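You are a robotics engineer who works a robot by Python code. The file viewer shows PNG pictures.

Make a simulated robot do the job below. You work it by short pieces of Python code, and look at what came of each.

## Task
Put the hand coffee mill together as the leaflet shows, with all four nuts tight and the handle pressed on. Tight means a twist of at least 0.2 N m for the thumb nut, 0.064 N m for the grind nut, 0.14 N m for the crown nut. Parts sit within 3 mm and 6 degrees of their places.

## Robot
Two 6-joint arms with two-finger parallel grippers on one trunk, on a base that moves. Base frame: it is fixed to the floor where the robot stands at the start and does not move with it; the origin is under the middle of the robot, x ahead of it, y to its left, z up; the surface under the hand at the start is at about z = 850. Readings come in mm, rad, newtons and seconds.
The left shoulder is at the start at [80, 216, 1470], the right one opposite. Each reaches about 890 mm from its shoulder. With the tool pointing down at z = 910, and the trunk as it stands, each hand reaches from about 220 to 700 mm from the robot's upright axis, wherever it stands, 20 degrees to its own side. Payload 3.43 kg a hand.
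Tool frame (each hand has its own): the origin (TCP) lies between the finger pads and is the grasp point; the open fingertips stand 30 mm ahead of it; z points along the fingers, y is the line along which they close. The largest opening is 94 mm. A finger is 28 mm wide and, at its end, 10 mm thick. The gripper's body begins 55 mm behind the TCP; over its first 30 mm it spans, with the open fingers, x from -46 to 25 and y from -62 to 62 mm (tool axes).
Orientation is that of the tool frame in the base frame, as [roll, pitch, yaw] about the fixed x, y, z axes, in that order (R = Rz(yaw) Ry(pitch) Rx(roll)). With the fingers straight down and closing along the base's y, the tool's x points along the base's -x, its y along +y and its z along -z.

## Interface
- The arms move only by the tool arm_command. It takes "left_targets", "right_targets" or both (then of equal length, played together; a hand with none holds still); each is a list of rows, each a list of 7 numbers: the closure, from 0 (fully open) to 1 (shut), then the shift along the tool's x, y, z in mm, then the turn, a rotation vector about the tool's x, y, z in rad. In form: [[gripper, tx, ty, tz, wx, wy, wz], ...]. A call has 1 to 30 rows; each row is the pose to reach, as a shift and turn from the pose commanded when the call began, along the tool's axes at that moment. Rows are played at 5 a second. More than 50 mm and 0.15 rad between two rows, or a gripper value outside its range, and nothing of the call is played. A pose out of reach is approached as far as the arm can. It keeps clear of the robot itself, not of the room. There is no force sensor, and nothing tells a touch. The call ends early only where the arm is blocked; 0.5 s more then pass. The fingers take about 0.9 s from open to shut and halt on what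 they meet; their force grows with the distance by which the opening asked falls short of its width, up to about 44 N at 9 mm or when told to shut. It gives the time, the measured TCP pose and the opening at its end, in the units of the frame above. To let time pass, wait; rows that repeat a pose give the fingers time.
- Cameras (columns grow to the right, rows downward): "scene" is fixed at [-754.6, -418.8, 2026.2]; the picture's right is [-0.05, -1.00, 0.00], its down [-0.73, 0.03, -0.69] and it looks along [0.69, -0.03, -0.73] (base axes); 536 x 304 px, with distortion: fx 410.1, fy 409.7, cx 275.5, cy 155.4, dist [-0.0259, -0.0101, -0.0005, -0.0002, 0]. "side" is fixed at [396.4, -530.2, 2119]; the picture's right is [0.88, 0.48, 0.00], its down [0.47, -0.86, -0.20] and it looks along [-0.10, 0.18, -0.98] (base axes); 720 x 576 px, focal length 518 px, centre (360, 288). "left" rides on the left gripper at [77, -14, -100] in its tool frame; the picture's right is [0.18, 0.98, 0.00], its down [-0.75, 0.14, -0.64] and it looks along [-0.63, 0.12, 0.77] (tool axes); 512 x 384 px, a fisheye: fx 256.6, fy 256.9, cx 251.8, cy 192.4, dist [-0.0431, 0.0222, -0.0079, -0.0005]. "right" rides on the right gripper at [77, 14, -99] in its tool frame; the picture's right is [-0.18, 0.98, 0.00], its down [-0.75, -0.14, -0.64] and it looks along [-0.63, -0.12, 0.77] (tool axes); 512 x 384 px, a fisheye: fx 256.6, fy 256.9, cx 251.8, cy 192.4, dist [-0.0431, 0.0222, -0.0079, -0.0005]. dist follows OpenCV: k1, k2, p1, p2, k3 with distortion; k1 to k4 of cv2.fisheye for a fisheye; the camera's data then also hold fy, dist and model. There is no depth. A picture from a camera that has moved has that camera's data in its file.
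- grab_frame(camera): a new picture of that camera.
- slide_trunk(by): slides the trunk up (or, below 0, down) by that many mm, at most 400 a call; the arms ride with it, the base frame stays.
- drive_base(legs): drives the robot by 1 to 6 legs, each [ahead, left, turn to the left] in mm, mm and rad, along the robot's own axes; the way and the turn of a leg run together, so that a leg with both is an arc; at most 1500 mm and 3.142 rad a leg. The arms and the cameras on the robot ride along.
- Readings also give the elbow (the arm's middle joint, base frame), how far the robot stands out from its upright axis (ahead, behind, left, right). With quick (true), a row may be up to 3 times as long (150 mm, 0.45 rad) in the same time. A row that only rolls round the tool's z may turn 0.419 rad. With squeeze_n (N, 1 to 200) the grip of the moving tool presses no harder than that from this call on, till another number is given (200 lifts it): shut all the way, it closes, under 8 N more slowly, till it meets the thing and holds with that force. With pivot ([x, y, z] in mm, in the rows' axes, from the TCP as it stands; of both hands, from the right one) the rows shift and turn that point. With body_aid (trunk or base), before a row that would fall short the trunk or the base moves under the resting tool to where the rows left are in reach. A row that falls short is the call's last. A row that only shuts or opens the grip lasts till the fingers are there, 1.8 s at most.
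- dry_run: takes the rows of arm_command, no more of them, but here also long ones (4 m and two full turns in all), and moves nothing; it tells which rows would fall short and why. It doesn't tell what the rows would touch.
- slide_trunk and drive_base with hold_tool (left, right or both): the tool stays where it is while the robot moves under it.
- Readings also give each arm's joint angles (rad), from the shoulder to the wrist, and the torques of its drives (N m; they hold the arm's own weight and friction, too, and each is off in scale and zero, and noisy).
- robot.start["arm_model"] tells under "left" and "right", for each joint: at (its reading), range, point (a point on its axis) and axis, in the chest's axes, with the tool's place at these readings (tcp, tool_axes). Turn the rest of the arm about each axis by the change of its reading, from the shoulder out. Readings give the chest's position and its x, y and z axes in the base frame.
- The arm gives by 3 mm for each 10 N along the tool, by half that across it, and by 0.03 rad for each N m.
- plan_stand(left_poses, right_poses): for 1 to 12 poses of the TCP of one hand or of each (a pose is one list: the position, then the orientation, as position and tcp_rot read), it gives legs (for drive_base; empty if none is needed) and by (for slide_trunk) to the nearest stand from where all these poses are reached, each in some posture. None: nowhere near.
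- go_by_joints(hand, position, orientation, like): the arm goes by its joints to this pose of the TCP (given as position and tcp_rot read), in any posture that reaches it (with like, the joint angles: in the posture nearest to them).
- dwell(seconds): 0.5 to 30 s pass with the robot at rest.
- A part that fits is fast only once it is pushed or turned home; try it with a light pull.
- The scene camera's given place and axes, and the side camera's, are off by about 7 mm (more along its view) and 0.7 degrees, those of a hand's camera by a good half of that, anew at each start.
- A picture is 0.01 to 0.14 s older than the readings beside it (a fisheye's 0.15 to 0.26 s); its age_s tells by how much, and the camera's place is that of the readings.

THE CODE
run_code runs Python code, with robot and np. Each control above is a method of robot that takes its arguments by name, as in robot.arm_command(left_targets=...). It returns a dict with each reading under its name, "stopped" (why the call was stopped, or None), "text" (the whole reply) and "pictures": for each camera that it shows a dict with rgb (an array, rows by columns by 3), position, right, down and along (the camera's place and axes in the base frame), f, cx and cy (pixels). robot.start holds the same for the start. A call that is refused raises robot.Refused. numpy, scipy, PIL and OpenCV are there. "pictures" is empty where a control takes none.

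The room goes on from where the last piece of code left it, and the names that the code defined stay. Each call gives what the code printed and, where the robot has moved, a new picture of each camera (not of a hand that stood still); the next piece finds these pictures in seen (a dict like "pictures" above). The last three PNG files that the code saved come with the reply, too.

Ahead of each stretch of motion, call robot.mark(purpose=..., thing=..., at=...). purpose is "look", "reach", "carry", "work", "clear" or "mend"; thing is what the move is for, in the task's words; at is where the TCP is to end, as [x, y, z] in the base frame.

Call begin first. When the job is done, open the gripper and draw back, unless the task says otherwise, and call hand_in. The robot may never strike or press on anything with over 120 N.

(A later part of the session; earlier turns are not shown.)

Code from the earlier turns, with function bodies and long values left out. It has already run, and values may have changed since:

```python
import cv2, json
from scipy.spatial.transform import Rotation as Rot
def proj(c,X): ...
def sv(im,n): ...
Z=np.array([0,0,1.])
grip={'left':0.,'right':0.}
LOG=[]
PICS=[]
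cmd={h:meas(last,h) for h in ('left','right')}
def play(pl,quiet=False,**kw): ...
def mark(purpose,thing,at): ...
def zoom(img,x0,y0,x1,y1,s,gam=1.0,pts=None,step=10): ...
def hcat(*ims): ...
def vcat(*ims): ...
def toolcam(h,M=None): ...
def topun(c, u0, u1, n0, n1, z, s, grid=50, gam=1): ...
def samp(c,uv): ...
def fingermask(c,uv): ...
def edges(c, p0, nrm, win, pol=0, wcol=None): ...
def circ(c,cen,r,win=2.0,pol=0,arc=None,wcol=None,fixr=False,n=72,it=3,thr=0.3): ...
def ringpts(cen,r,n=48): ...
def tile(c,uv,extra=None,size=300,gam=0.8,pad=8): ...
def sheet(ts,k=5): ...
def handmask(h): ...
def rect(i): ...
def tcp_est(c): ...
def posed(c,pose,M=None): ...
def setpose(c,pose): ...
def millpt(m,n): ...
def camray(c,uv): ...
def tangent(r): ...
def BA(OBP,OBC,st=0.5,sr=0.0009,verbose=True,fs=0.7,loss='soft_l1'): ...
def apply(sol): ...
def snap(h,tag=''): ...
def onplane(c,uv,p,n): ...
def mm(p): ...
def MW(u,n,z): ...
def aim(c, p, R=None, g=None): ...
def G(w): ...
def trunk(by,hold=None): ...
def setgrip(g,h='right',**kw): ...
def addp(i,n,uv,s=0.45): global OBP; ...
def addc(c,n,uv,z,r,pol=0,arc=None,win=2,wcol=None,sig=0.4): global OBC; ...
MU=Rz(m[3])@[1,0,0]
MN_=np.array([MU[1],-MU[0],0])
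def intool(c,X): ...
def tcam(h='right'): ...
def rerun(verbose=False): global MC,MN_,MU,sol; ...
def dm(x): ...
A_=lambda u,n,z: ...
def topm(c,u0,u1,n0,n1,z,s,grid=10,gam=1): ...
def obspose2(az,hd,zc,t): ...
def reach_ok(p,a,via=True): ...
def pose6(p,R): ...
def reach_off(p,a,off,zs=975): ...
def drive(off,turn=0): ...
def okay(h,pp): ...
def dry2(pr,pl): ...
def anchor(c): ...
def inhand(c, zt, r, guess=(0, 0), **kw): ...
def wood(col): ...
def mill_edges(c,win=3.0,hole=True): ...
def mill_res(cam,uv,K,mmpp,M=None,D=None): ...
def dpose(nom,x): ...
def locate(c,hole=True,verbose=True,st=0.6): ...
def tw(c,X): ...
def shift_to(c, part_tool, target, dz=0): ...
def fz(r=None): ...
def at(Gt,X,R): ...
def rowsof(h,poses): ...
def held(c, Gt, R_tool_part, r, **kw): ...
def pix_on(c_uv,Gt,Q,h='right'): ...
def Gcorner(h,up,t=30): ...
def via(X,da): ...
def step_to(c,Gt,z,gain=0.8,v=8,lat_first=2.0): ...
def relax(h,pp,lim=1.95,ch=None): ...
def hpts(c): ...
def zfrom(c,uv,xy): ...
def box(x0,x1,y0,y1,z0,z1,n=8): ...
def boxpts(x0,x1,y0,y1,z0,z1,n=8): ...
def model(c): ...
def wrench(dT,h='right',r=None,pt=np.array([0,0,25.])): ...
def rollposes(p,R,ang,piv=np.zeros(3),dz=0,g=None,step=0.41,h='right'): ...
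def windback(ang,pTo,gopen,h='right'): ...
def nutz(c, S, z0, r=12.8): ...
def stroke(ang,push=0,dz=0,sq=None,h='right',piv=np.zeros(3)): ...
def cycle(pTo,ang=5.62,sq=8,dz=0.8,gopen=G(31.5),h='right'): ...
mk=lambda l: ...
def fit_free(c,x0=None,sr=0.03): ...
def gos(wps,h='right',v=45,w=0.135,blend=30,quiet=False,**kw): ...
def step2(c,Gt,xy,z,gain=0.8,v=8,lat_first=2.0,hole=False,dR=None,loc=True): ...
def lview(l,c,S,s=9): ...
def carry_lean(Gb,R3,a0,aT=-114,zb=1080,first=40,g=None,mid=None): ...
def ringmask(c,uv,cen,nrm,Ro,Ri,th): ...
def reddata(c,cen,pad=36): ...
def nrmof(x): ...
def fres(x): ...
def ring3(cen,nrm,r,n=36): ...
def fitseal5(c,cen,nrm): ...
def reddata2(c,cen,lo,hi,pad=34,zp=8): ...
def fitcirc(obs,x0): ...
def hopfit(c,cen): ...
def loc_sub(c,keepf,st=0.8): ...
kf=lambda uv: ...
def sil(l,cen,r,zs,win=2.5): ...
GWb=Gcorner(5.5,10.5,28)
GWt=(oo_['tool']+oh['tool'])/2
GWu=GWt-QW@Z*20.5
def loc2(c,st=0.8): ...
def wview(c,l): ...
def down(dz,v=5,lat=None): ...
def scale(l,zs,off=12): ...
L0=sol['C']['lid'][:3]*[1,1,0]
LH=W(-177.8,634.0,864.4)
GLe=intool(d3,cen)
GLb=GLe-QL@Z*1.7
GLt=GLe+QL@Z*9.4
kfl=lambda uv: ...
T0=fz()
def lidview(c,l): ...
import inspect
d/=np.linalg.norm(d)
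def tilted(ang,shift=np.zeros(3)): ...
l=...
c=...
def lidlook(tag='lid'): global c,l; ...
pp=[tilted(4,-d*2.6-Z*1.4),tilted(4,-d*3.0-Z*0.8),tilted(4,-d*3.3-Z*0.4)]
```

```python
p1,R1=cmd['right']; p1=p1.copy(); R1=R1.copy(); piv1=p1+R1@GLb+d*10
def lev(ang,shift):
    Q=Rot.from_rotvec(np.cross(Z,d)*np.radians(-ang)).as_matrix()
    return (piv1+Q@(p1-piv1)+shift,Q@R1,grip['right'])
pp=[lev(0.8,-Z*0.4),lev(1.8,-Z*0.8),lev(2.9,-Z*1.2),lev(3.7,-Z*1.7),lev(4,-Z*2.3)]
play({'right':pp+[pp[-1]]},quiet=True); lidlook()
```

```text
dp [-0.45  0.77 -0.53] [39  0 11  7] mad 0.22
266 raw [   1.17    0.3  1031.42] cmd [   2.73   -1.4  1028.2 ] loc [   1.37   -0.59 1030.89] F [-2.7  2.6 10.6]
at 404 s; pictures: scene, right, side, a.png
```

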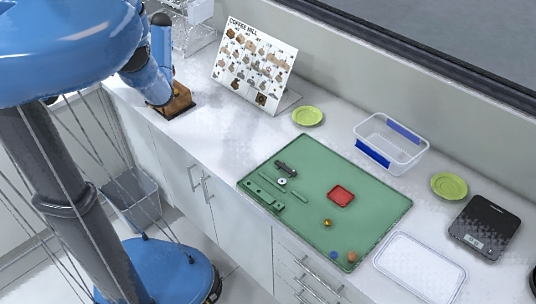

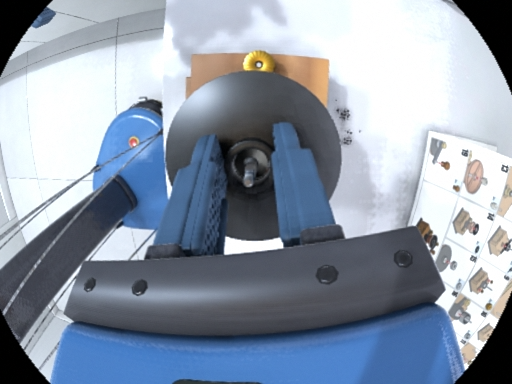

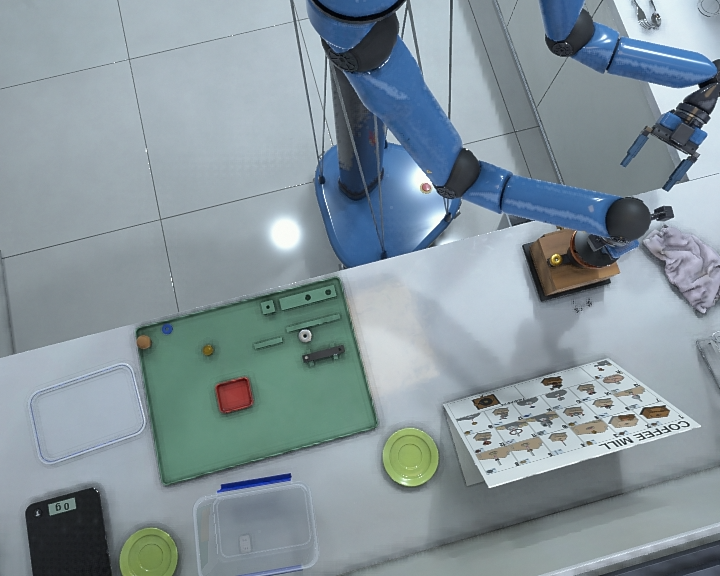

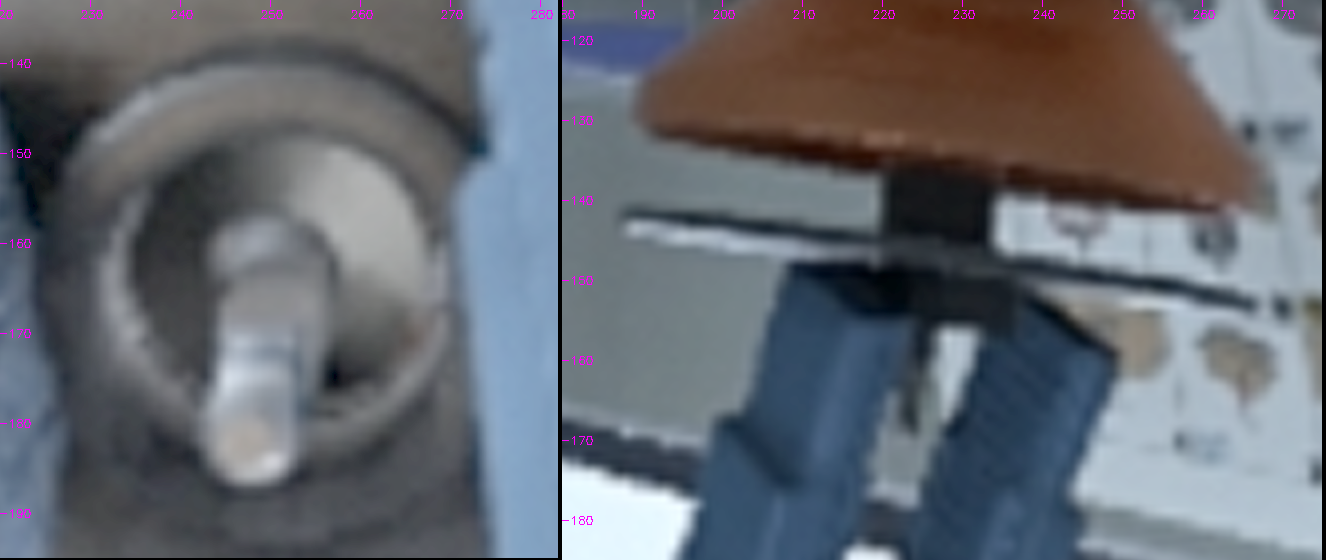

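```python
mark('work','lid',cmd['right'][0]-Z*12)
p1,R1=cmd['right']; lat=-1.0*MU+1.0*MN_
gos([(p1+lat-Z*1.0,),(p1+lat-Z*3.5,)],v=5,blend=1,quiet=True); lidlook()
```

```text
dp [-0.24  0.9  -0.45] [38  0 11  7] mad 0.10
268 raw [   1.08    0.51 1031.25] cmd [   1.73   -0.4  1024.7 ] loc [   1.53   -0.32 1030.8 ] F [-1.5  0.4 14.8]
at 405 s; pictures: scene, side, a.png
```

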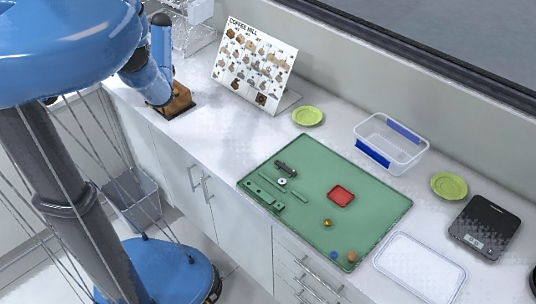

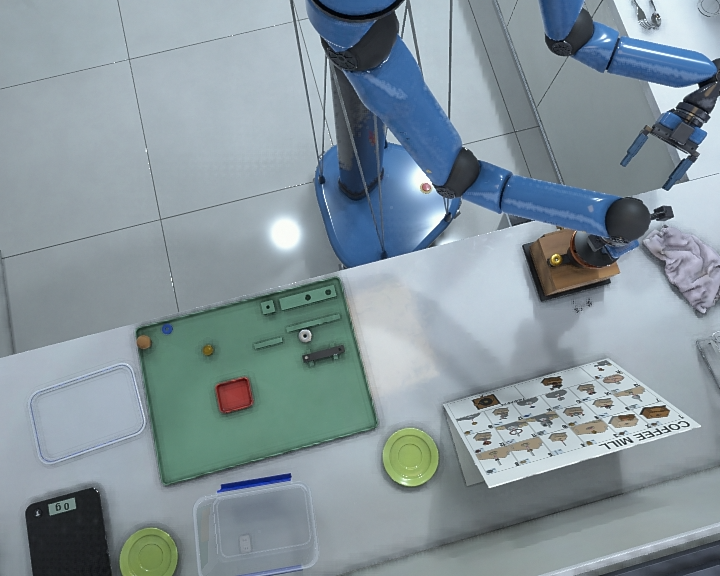

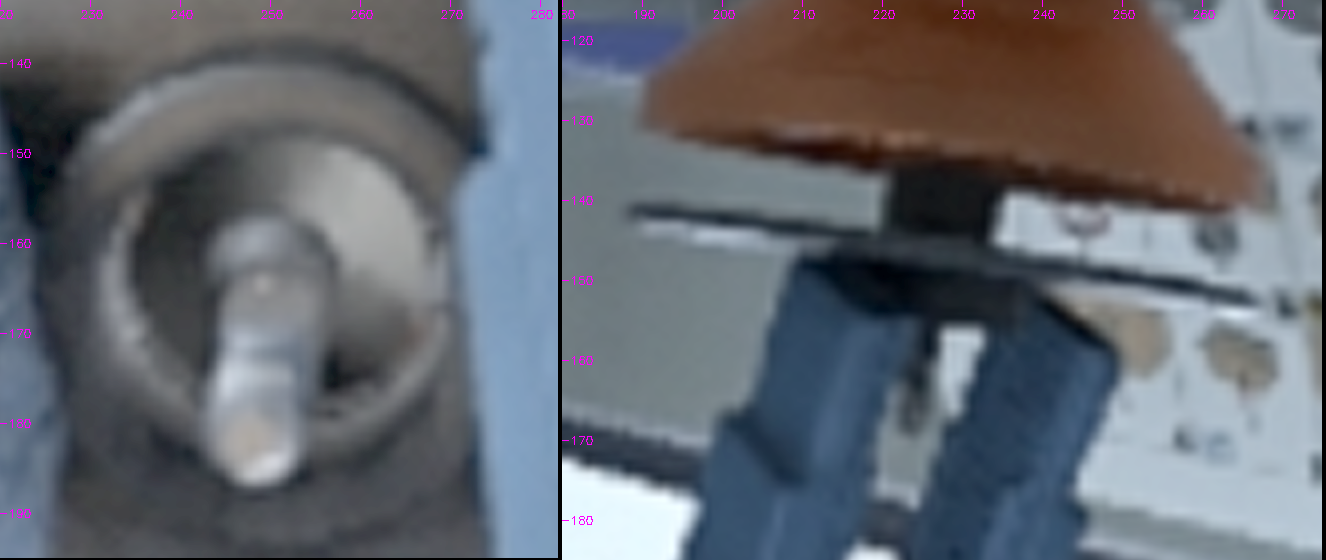

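```python
ims=[]
for i in (223,227,230,232,235,237,241,243,269):
    im=zoom(PICS[i]['rgb'],200,125,255,180,8,0.7,step=5); cv2.putText(im,str(i),(360,420),0,0.8,(255,255,0),2); ims.append(im)
sv(vcat(hcat(*ims[:3]),hcat(*ims[3:6]),hcat(*ims[6:])),'a.png')
print([k for k in PICS[221].keys()])
print([ (round(r['time'],1),r['right_width']) for r in LOG[-75:]] if isinstance(LOG[-1],dict) else LOG[-3:])
print(GWt,GWu,GWb)
```

```text
['position', 'right', 'down', 'along', 'f', 'cx', 'cy', 'fy', 'dist', 'model', 'age_s', 'rgb', 'tag', 'cam', 'tcp', 'cmd', 'width', 'q', 'chest', 'id', 'raw', 'pose', 'flt']
[(251.8, 23.8), (255.6, 23.8), (263.5, 23.9), (271.5, 23.7), (279.4, 23.8), (285.3, 23.7), (286.1, 23.7), (286.8, 23.7), (287.7, 24.4), (288.5, 23.8), (289.3, 23.8), (289.9, 23.8), (290.5, 23.8), (291.9, 31.8), (298.0, 65.5), (299.8, 57.6), (301.4, 47.5), (307.0, 47.5), (308.5, 47.5), (309.6, 47.5), (310.5, 47.5), (311.4, 47.5), (312.1, 47.5), (313.1, 56.4), (317.9, 71.6), (319.0, 68.2), (320.3, 66.4), (321.9, 59.6), (322.8, 59.6), (327.7, 59.6), (329.7, 59.6), (330.9, 59.6), (331.9, 59.6), (333.5, 71.6), (339.5, 38.5), (341.7, 38.5), (343.3, 35.3), (344.5, 19.3), (346.8, 19.3), (350.8, 19.3), (354.3, 19.3), (355.5, 19.3), (357.0, 19.3), (358.0, 19.3), (358.7, 19.3), (359.6, 34.4), (363.6, 37.1), (365.4, 31.1), (366.5, 18.1), (370.6, 17.8), (371.5, 17.8), (372.4, 17.8), (373.6, 17.8), (374.4, 17.8), (375.7, 17.8), (376.7, 17.8), (377.5, 17.8), (378.4, 31.9), (383.2, 43.6), (384.6, 39.7), (386.0, 28.7), (390.7, 28.7), (391.8, 28.7), (392.8, 28.7), (393.6, 28.7), (394.4, 28.7), (395.6, 28.7), (396.9, 28.7), (398.0, 28.7), (399.5, 28.7), (400.7, 28.7), (401.8, 28.7), (402.7, 28.7), (404.1, 28.7), (404.7, 28.7)]
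[-3.75  0.48 23.58] [-13.3    0.46  41.72] [-4.21  0.   23.31]
at 405 s; pictures: a.png
```

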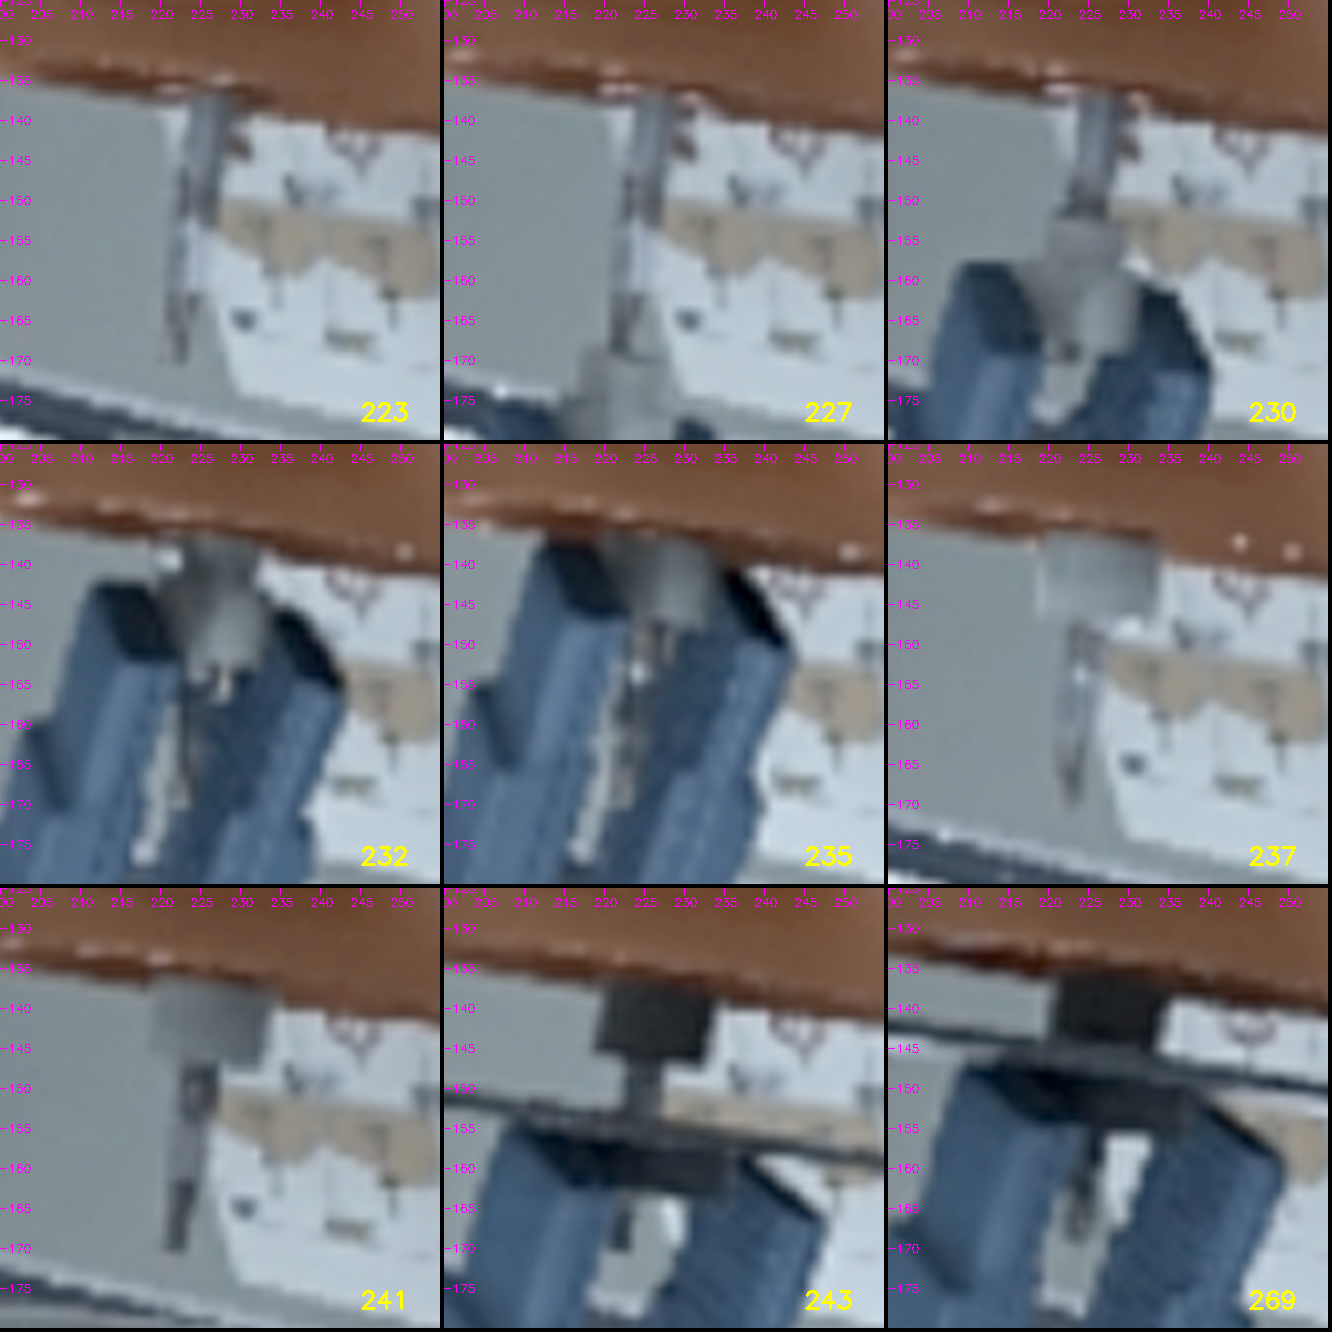

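```python
def avgf(cam,n=12):
    return np.mean([robot.grab_frame(camera=cam)['pictures'][cam]['rgb'].astype(float) for _ in range(n)],0)
Ar=avgf('right'); Al=avgf('left')
def st(im,lo,hi,g=0.7): return (255*np.clip((im-lo)/(hi-lo),0,1)**g).astype(np.uint8)
sv(hcat(zoom(st(Ar,10,190),227,140,275,188,14,1),zoom(st(PICS[238]['rgb'].astype(float),10,150),227,140,275,188,14,1)),'a.png')
sv(zoom(st(Al,0,200),180,120,275,180,14,1,step=5),'b.png')
print(robot.grab_frame(camera='left')['time'])
```

```text
Traceback (most recent call last):
  File "code214", line 7, in <module>
    print(robot.grab_frame(camera='left')['time'])
          ~~~~~~~~~~~~~~~~~~~~~~~~~~~~~~~^^^^^^^^
KeyError: 'time'
at 405 s; pictures: a.png, b.png
```

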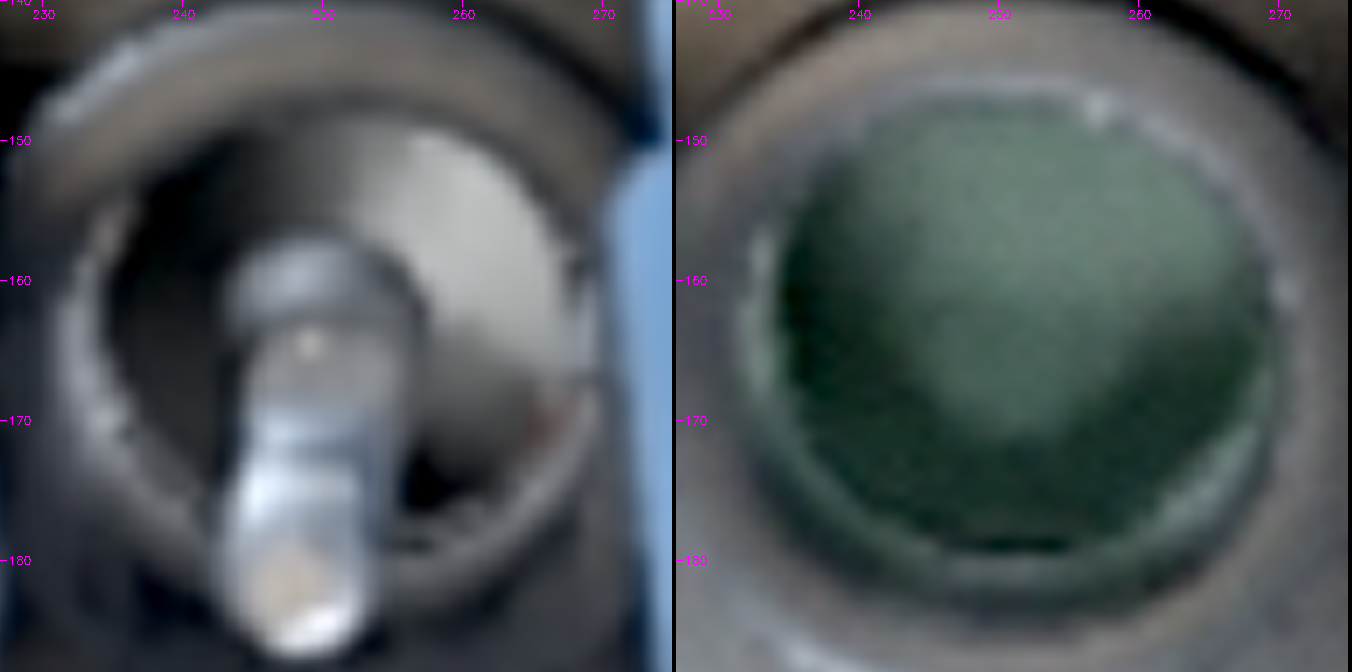

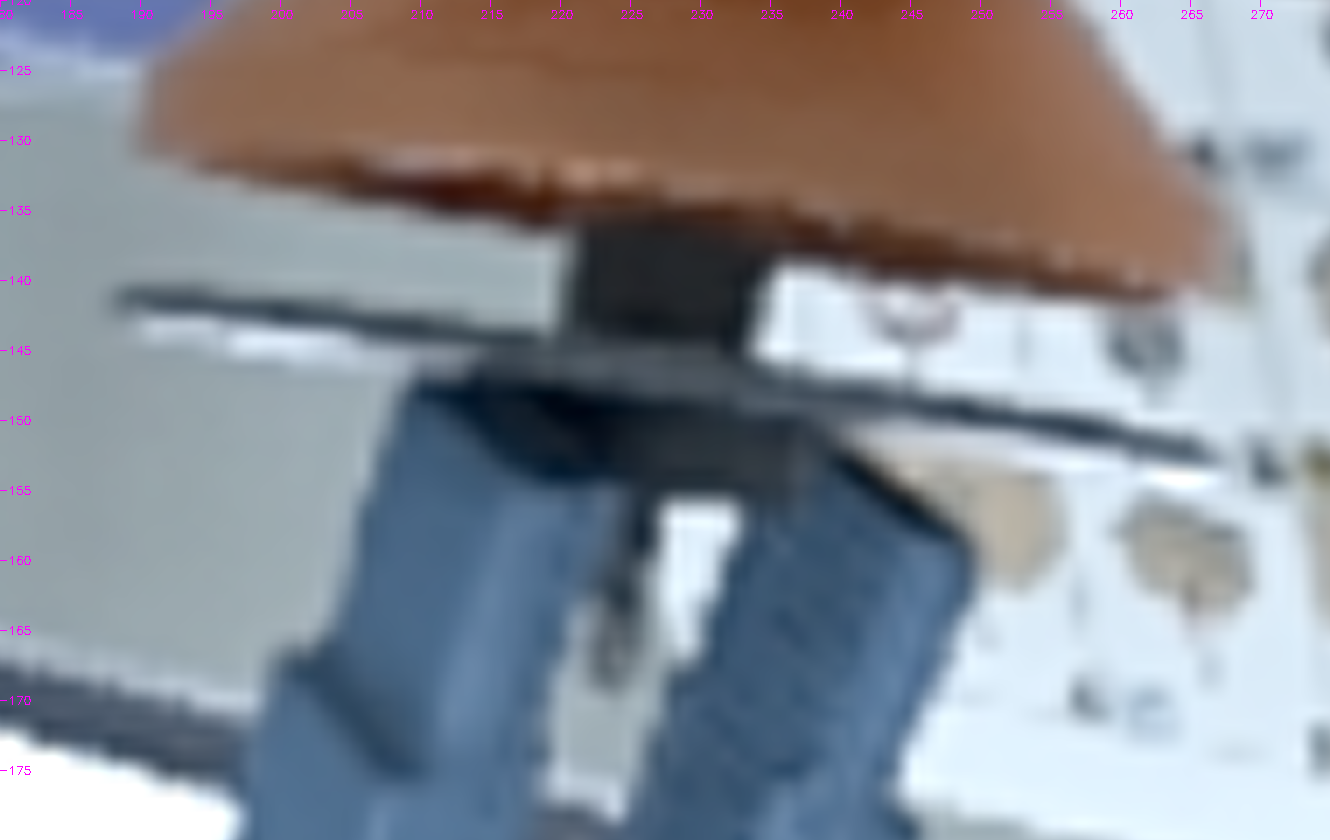

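```python
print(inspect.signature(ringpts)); print(GLb,GLe,GLt,L0,LH if not isinstance(LH,np.ndarray) or LH.size<10 else '')
def ringuv(c,cen,r,nrm=Z,n=48):
    nrm=np.asarray(nrm,float); a=np.cross(nrm,[1,0,0]); a/=np.linalg.norm(a); b=np.cross(nrm,a); t=np.linspace(0,2*np.pi,n,endpoint=False)
    return proj(c,cen+r*(np.cos(t)[:,None]*a+np.sin(t)[:,None]*b))
c=PICS[268]; Xb=tw(c,GLb); Xt=tw(c,GLt); ax_=(Xt-Xb)/np.linalg.norm(Xt-Xb); print(ax_,np.linalg.norm(Xt-Xb),c['position']-Xb)
A=zoom(st(Ar,10,190),220,133,282,197,11,1,pts=[ringuv(c,Xt,10.2,ax_),ringuv(c,Xb,10.2,ax_),ringuv(c,Xt,15,ax_),proj(c,np.array([Xb+ax_*k for k in (0,10,18,30)]))])
c2=PICS[238]; Xb2=tw(c2,GLb); Xb2[2]=853.2
B=zoom(st(c2['rgb'].astype(float),10,150),220,133,282,197,11,1,pts=[ringuv(c2,Xb2+Z*11,10.2),ringuv(c2,Xb2,10.2),ringuv(c2,Xb2+Z*11,15),ringuv(c2,Xb2+Z*2,15)])
sv(hcat(A,B),'a.png')
ims=[]
for i in (220,218):
    c3=PICS[i]; uv=ringuv(c3,Xb2+Z*11,15); m=uv.mean(0).astype(int)
    ims.append(zoom(st(c3['rgb'].astype(float),10,150),m[0]-32,m[1]-32,m[0]+32,m[1]+32,11,1,pts=[ringuv(c3,Xb2+Z*11,10.2),ringuv(c3,Xb2,10.2),uv,ringuv(c3,Xb2+Z*2,15)]))
sv(hcat(*ims),'b.png')
```

```text
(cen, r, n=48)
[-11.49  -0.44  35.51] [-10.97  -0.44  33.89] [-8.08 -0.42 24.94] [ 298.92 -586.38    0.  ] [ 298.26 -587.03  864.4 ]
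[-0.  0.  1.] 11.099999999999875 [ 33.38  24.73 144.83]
at 405 s; pictures: a.png, b.png
```

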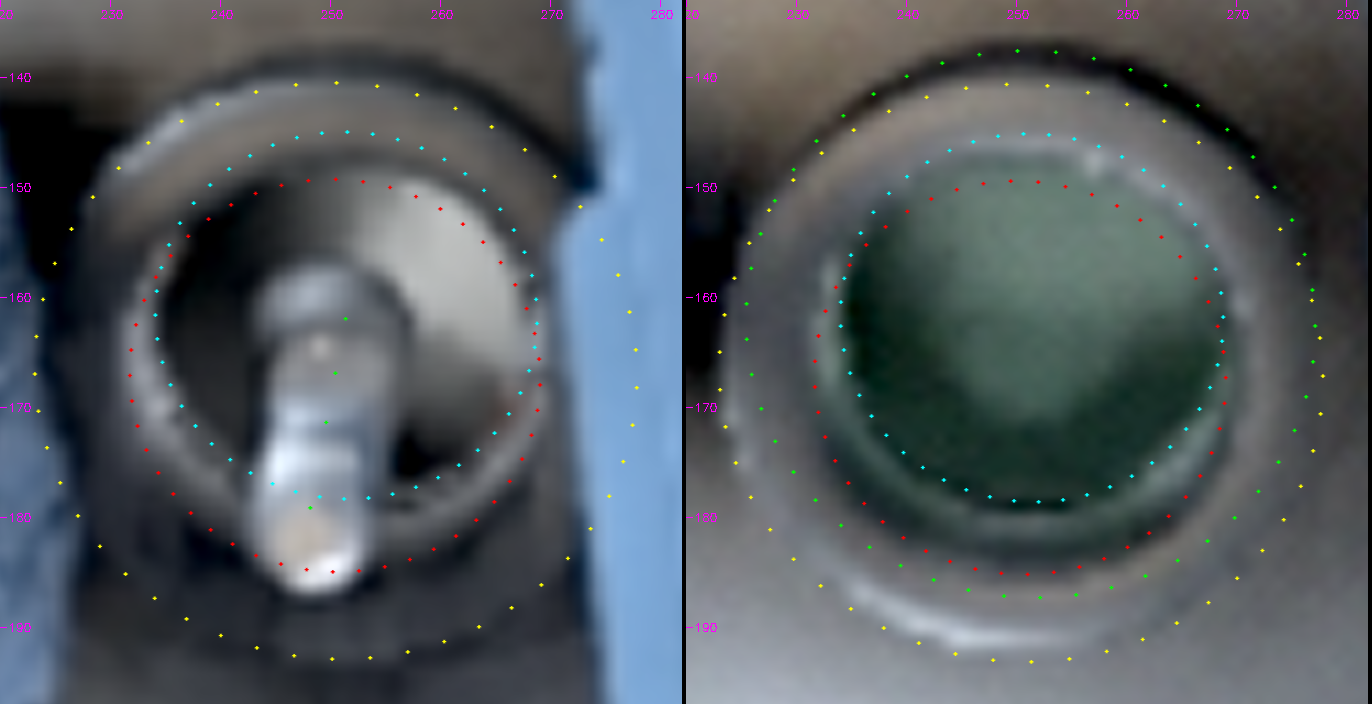

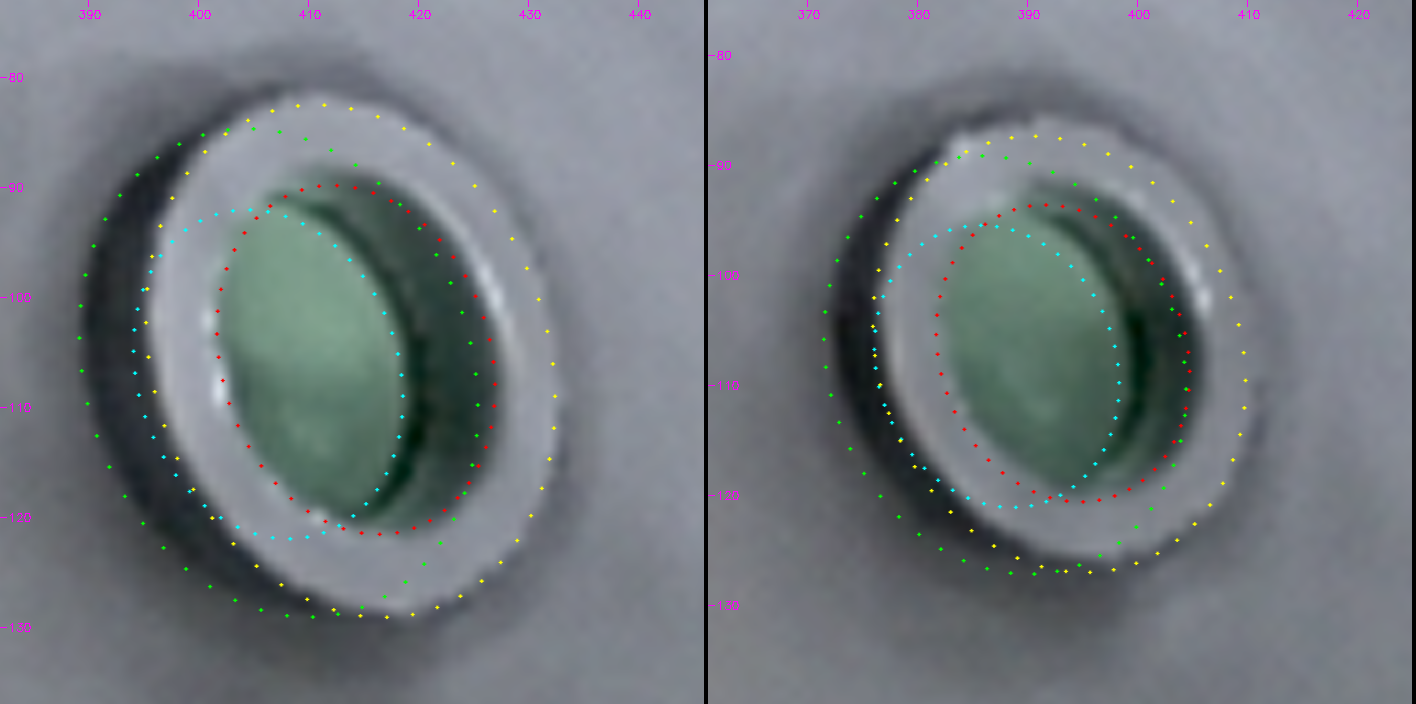

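```python
Rlev=cmd['right'][1].copy()
def lidpose(u,n,z,ang):
    R=Rot.from_rotvec(np.cross(Z,d)*np.radians(ang)).as_matrix()@Rlev
    return (MW(u,n,z)-R@GLb,R,grip['right'])
print(mm(cmd['right'][0]+Rlev@GLb), MW(0,0,1000))
pp=[lidpose(1.7,-0.3,1029,0),lidpose(1.5,0.2,1033.5,0.7),lidpose(1.2,1.0,1035.5,3),lidpose(0.9,1.6,1035.8,6),lidpose(0.8,1.9,1035.5,8.3),lidpose(0.8,1.9,1035,9)]
if okay('right',pp):
    mark('carry','lid',pp[-1][0]-Z*17)
    play({'right':pp+[pp[-1]]},quiet=True); lidlook()
```

```text
[   1.73   -0.4  1024.7 ] [ 698.01    2.02 1000.  ]
dp [-0.16  0.39 -0.48] [38  0 14  3] mad 0.09
270 raw [  -0.11    2.   1033.54] cmd [   0.8    1.9 1035. ] loc [   0.04    1.61 1033.06] F [-0.3  0.5  0. ]
at 407 s; pictures: scene, right, side, a.png
```

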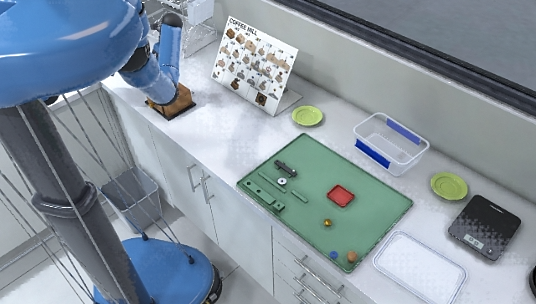

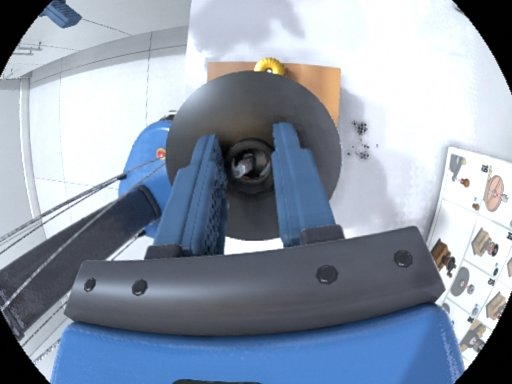

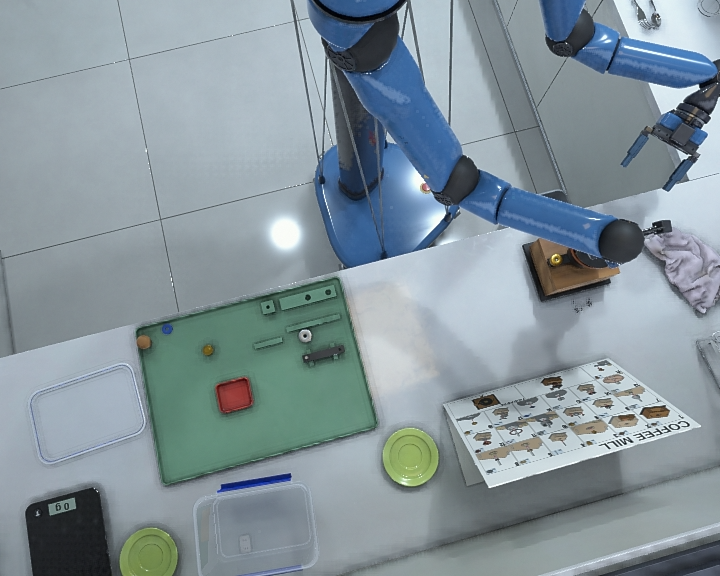

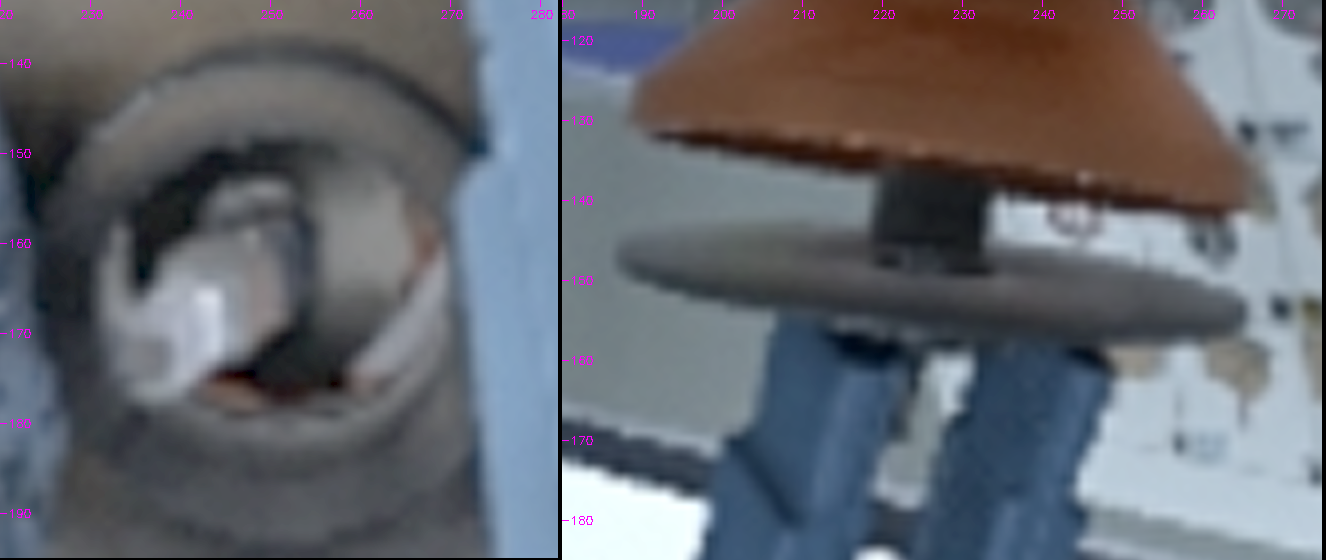

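```python
pp=[lidpose(0.8,1.9,1033.5,9),lidpose(0.9,1.8,1032,9),lidpose(1.2,1.3,1031,9),lidpose(1.6,0.7,1030,9),lidpose(1.9,0.2,1029,9),lidpose(2.0,-0.1,1028,9)]
play({'right':pp+[pp[-1]]},quiet=True); lidlook()
```

```text
dp [-0.29  0.   -0.78] [38  0 15  3] mad 0.19
272 raw [   0.03    0.58 1031.07] cmd [   2.    -0.1 1028. ] loc [  -0.18    0.38 1030.29] F [-3.   1.  10.2]
at 408 s; pictures: scene, side, a.png
```

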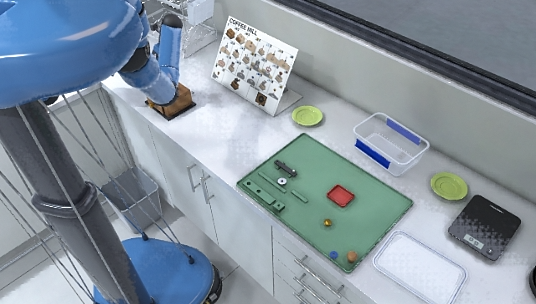

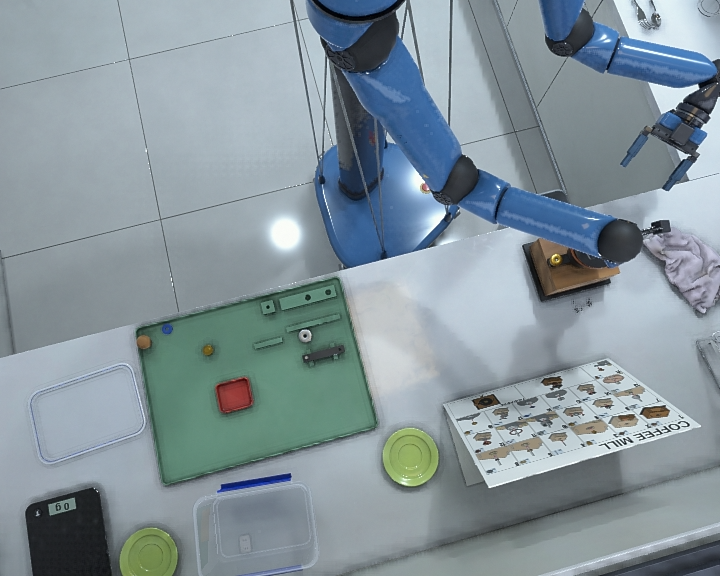

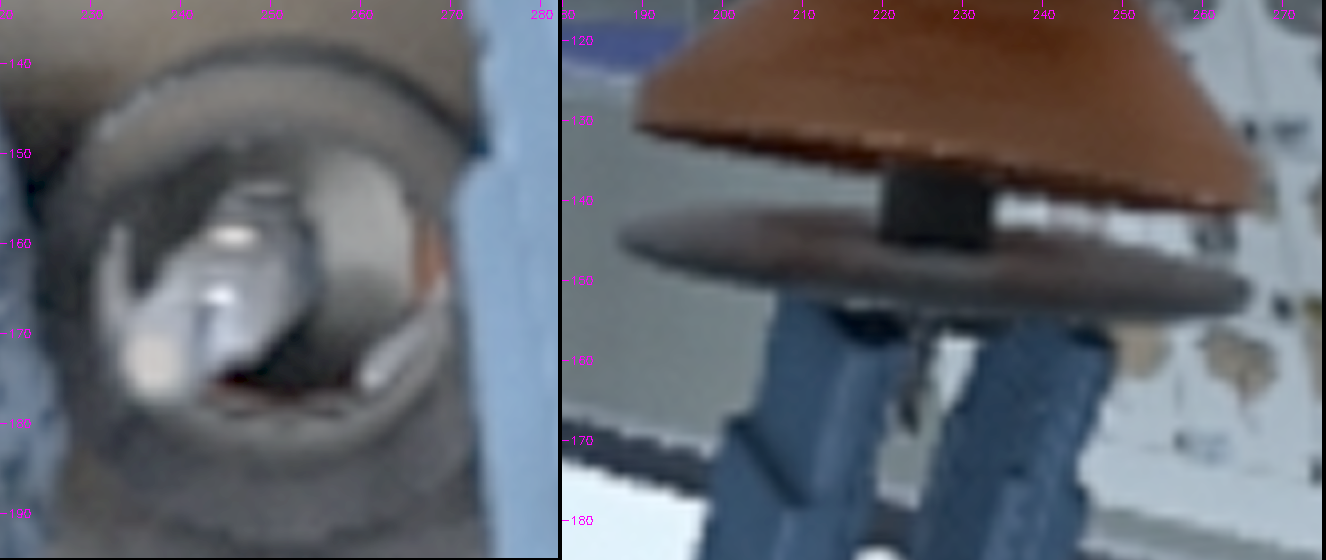

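```python
pp=[lidpose(2.2,-0.7,1028.4,9),lidpose(2.4,-1.4,1028.6,9),lidpose(2.6,-2.0,1028.4,8.5),lidpose(2.6,-2.2,1028,7.5),lidpose(2.6,-2.2,1027.5,6.3)]
play({'right':pp+[pp[-1]]},quiet=True); lidlook()
```

```text
dp [ 0.45 -0.01 -0.38] [38  0 15  5] mad 0.10
274 raw [   0.08   -2.46 1025.87] cmd [   2.6   -2.2 1027.5] loc [   0.4    -2.14 1025.5 ] F [-1.3  2.7  0.1]
at 410 s; pictures: scene, right, side, a.png
```

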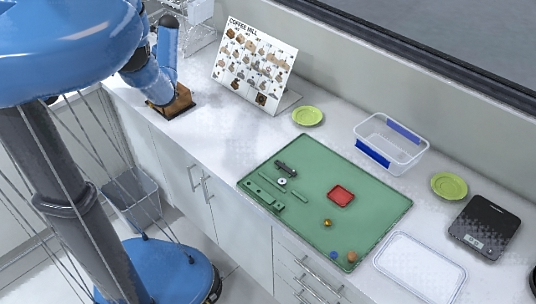

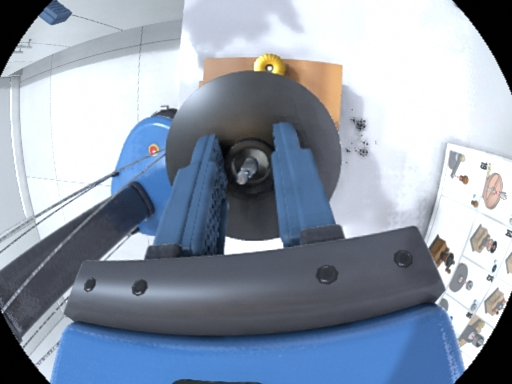

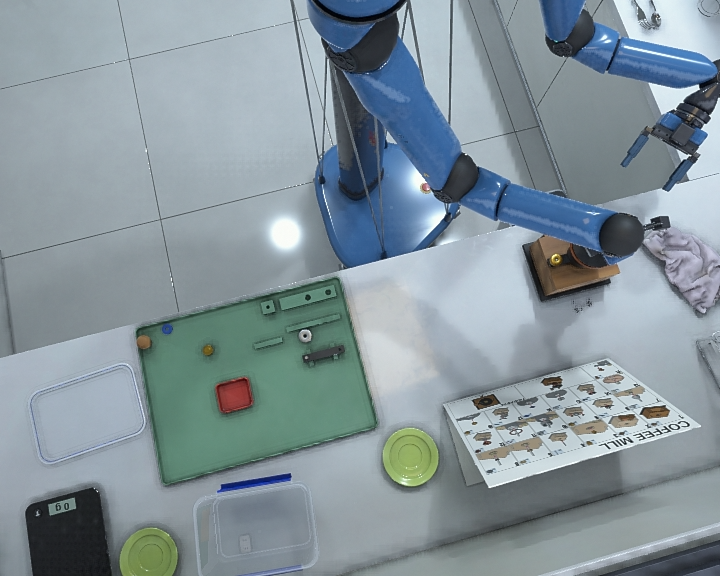

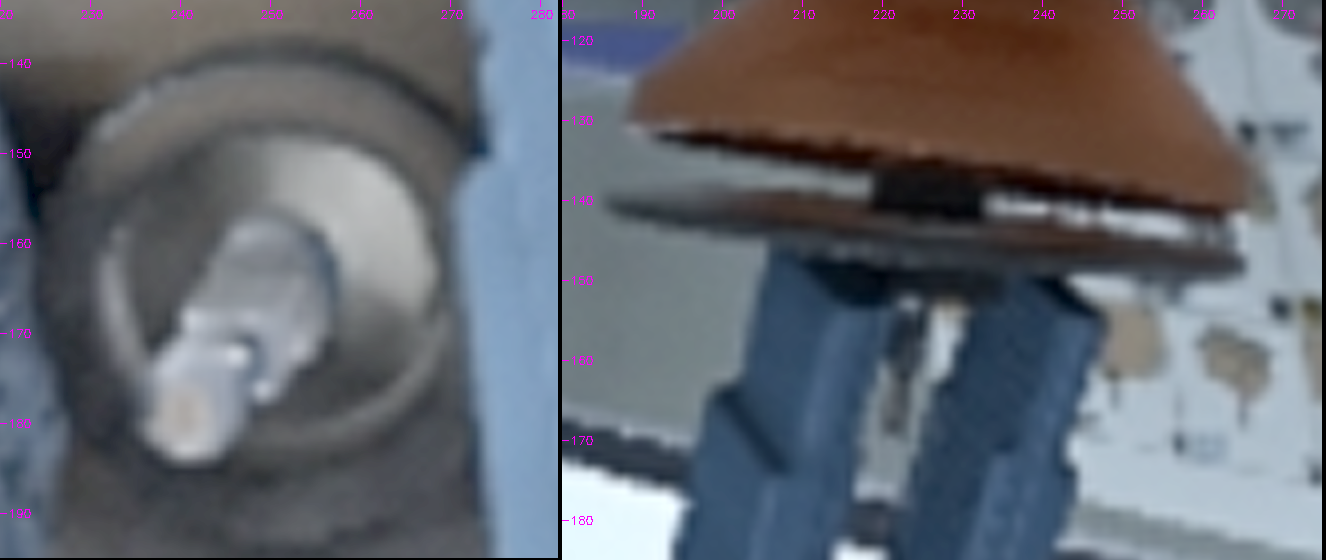

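```python
pp=[lidpose(2.0,-1.3,1027,4.8),lidpose(1.6,-0.5,1026,2.8),lidpose(1.3,0,1024.5,1),lidpose(1.2,0,1022.5,0),lidpose(1.2,0,1020,0),lidpose(1.2,0,1018,0),lidpose(1.2,0,1016.3,0)]
play({'right':pp+[pp[-1]]},quiet=True); lidlook()
```

```text
dp [ 0.02 -0.25 -0.72] [38  0 13  7] mad 0.10
276 raw [   0.36   -1.11 1018.76] cmd [   1.2    0.  1016.3] loc [   0.2    -0.91 1018.04] F [-0.5 -0.3 10.8]
at 412 s; pictures: scene, right, side, a.png
```

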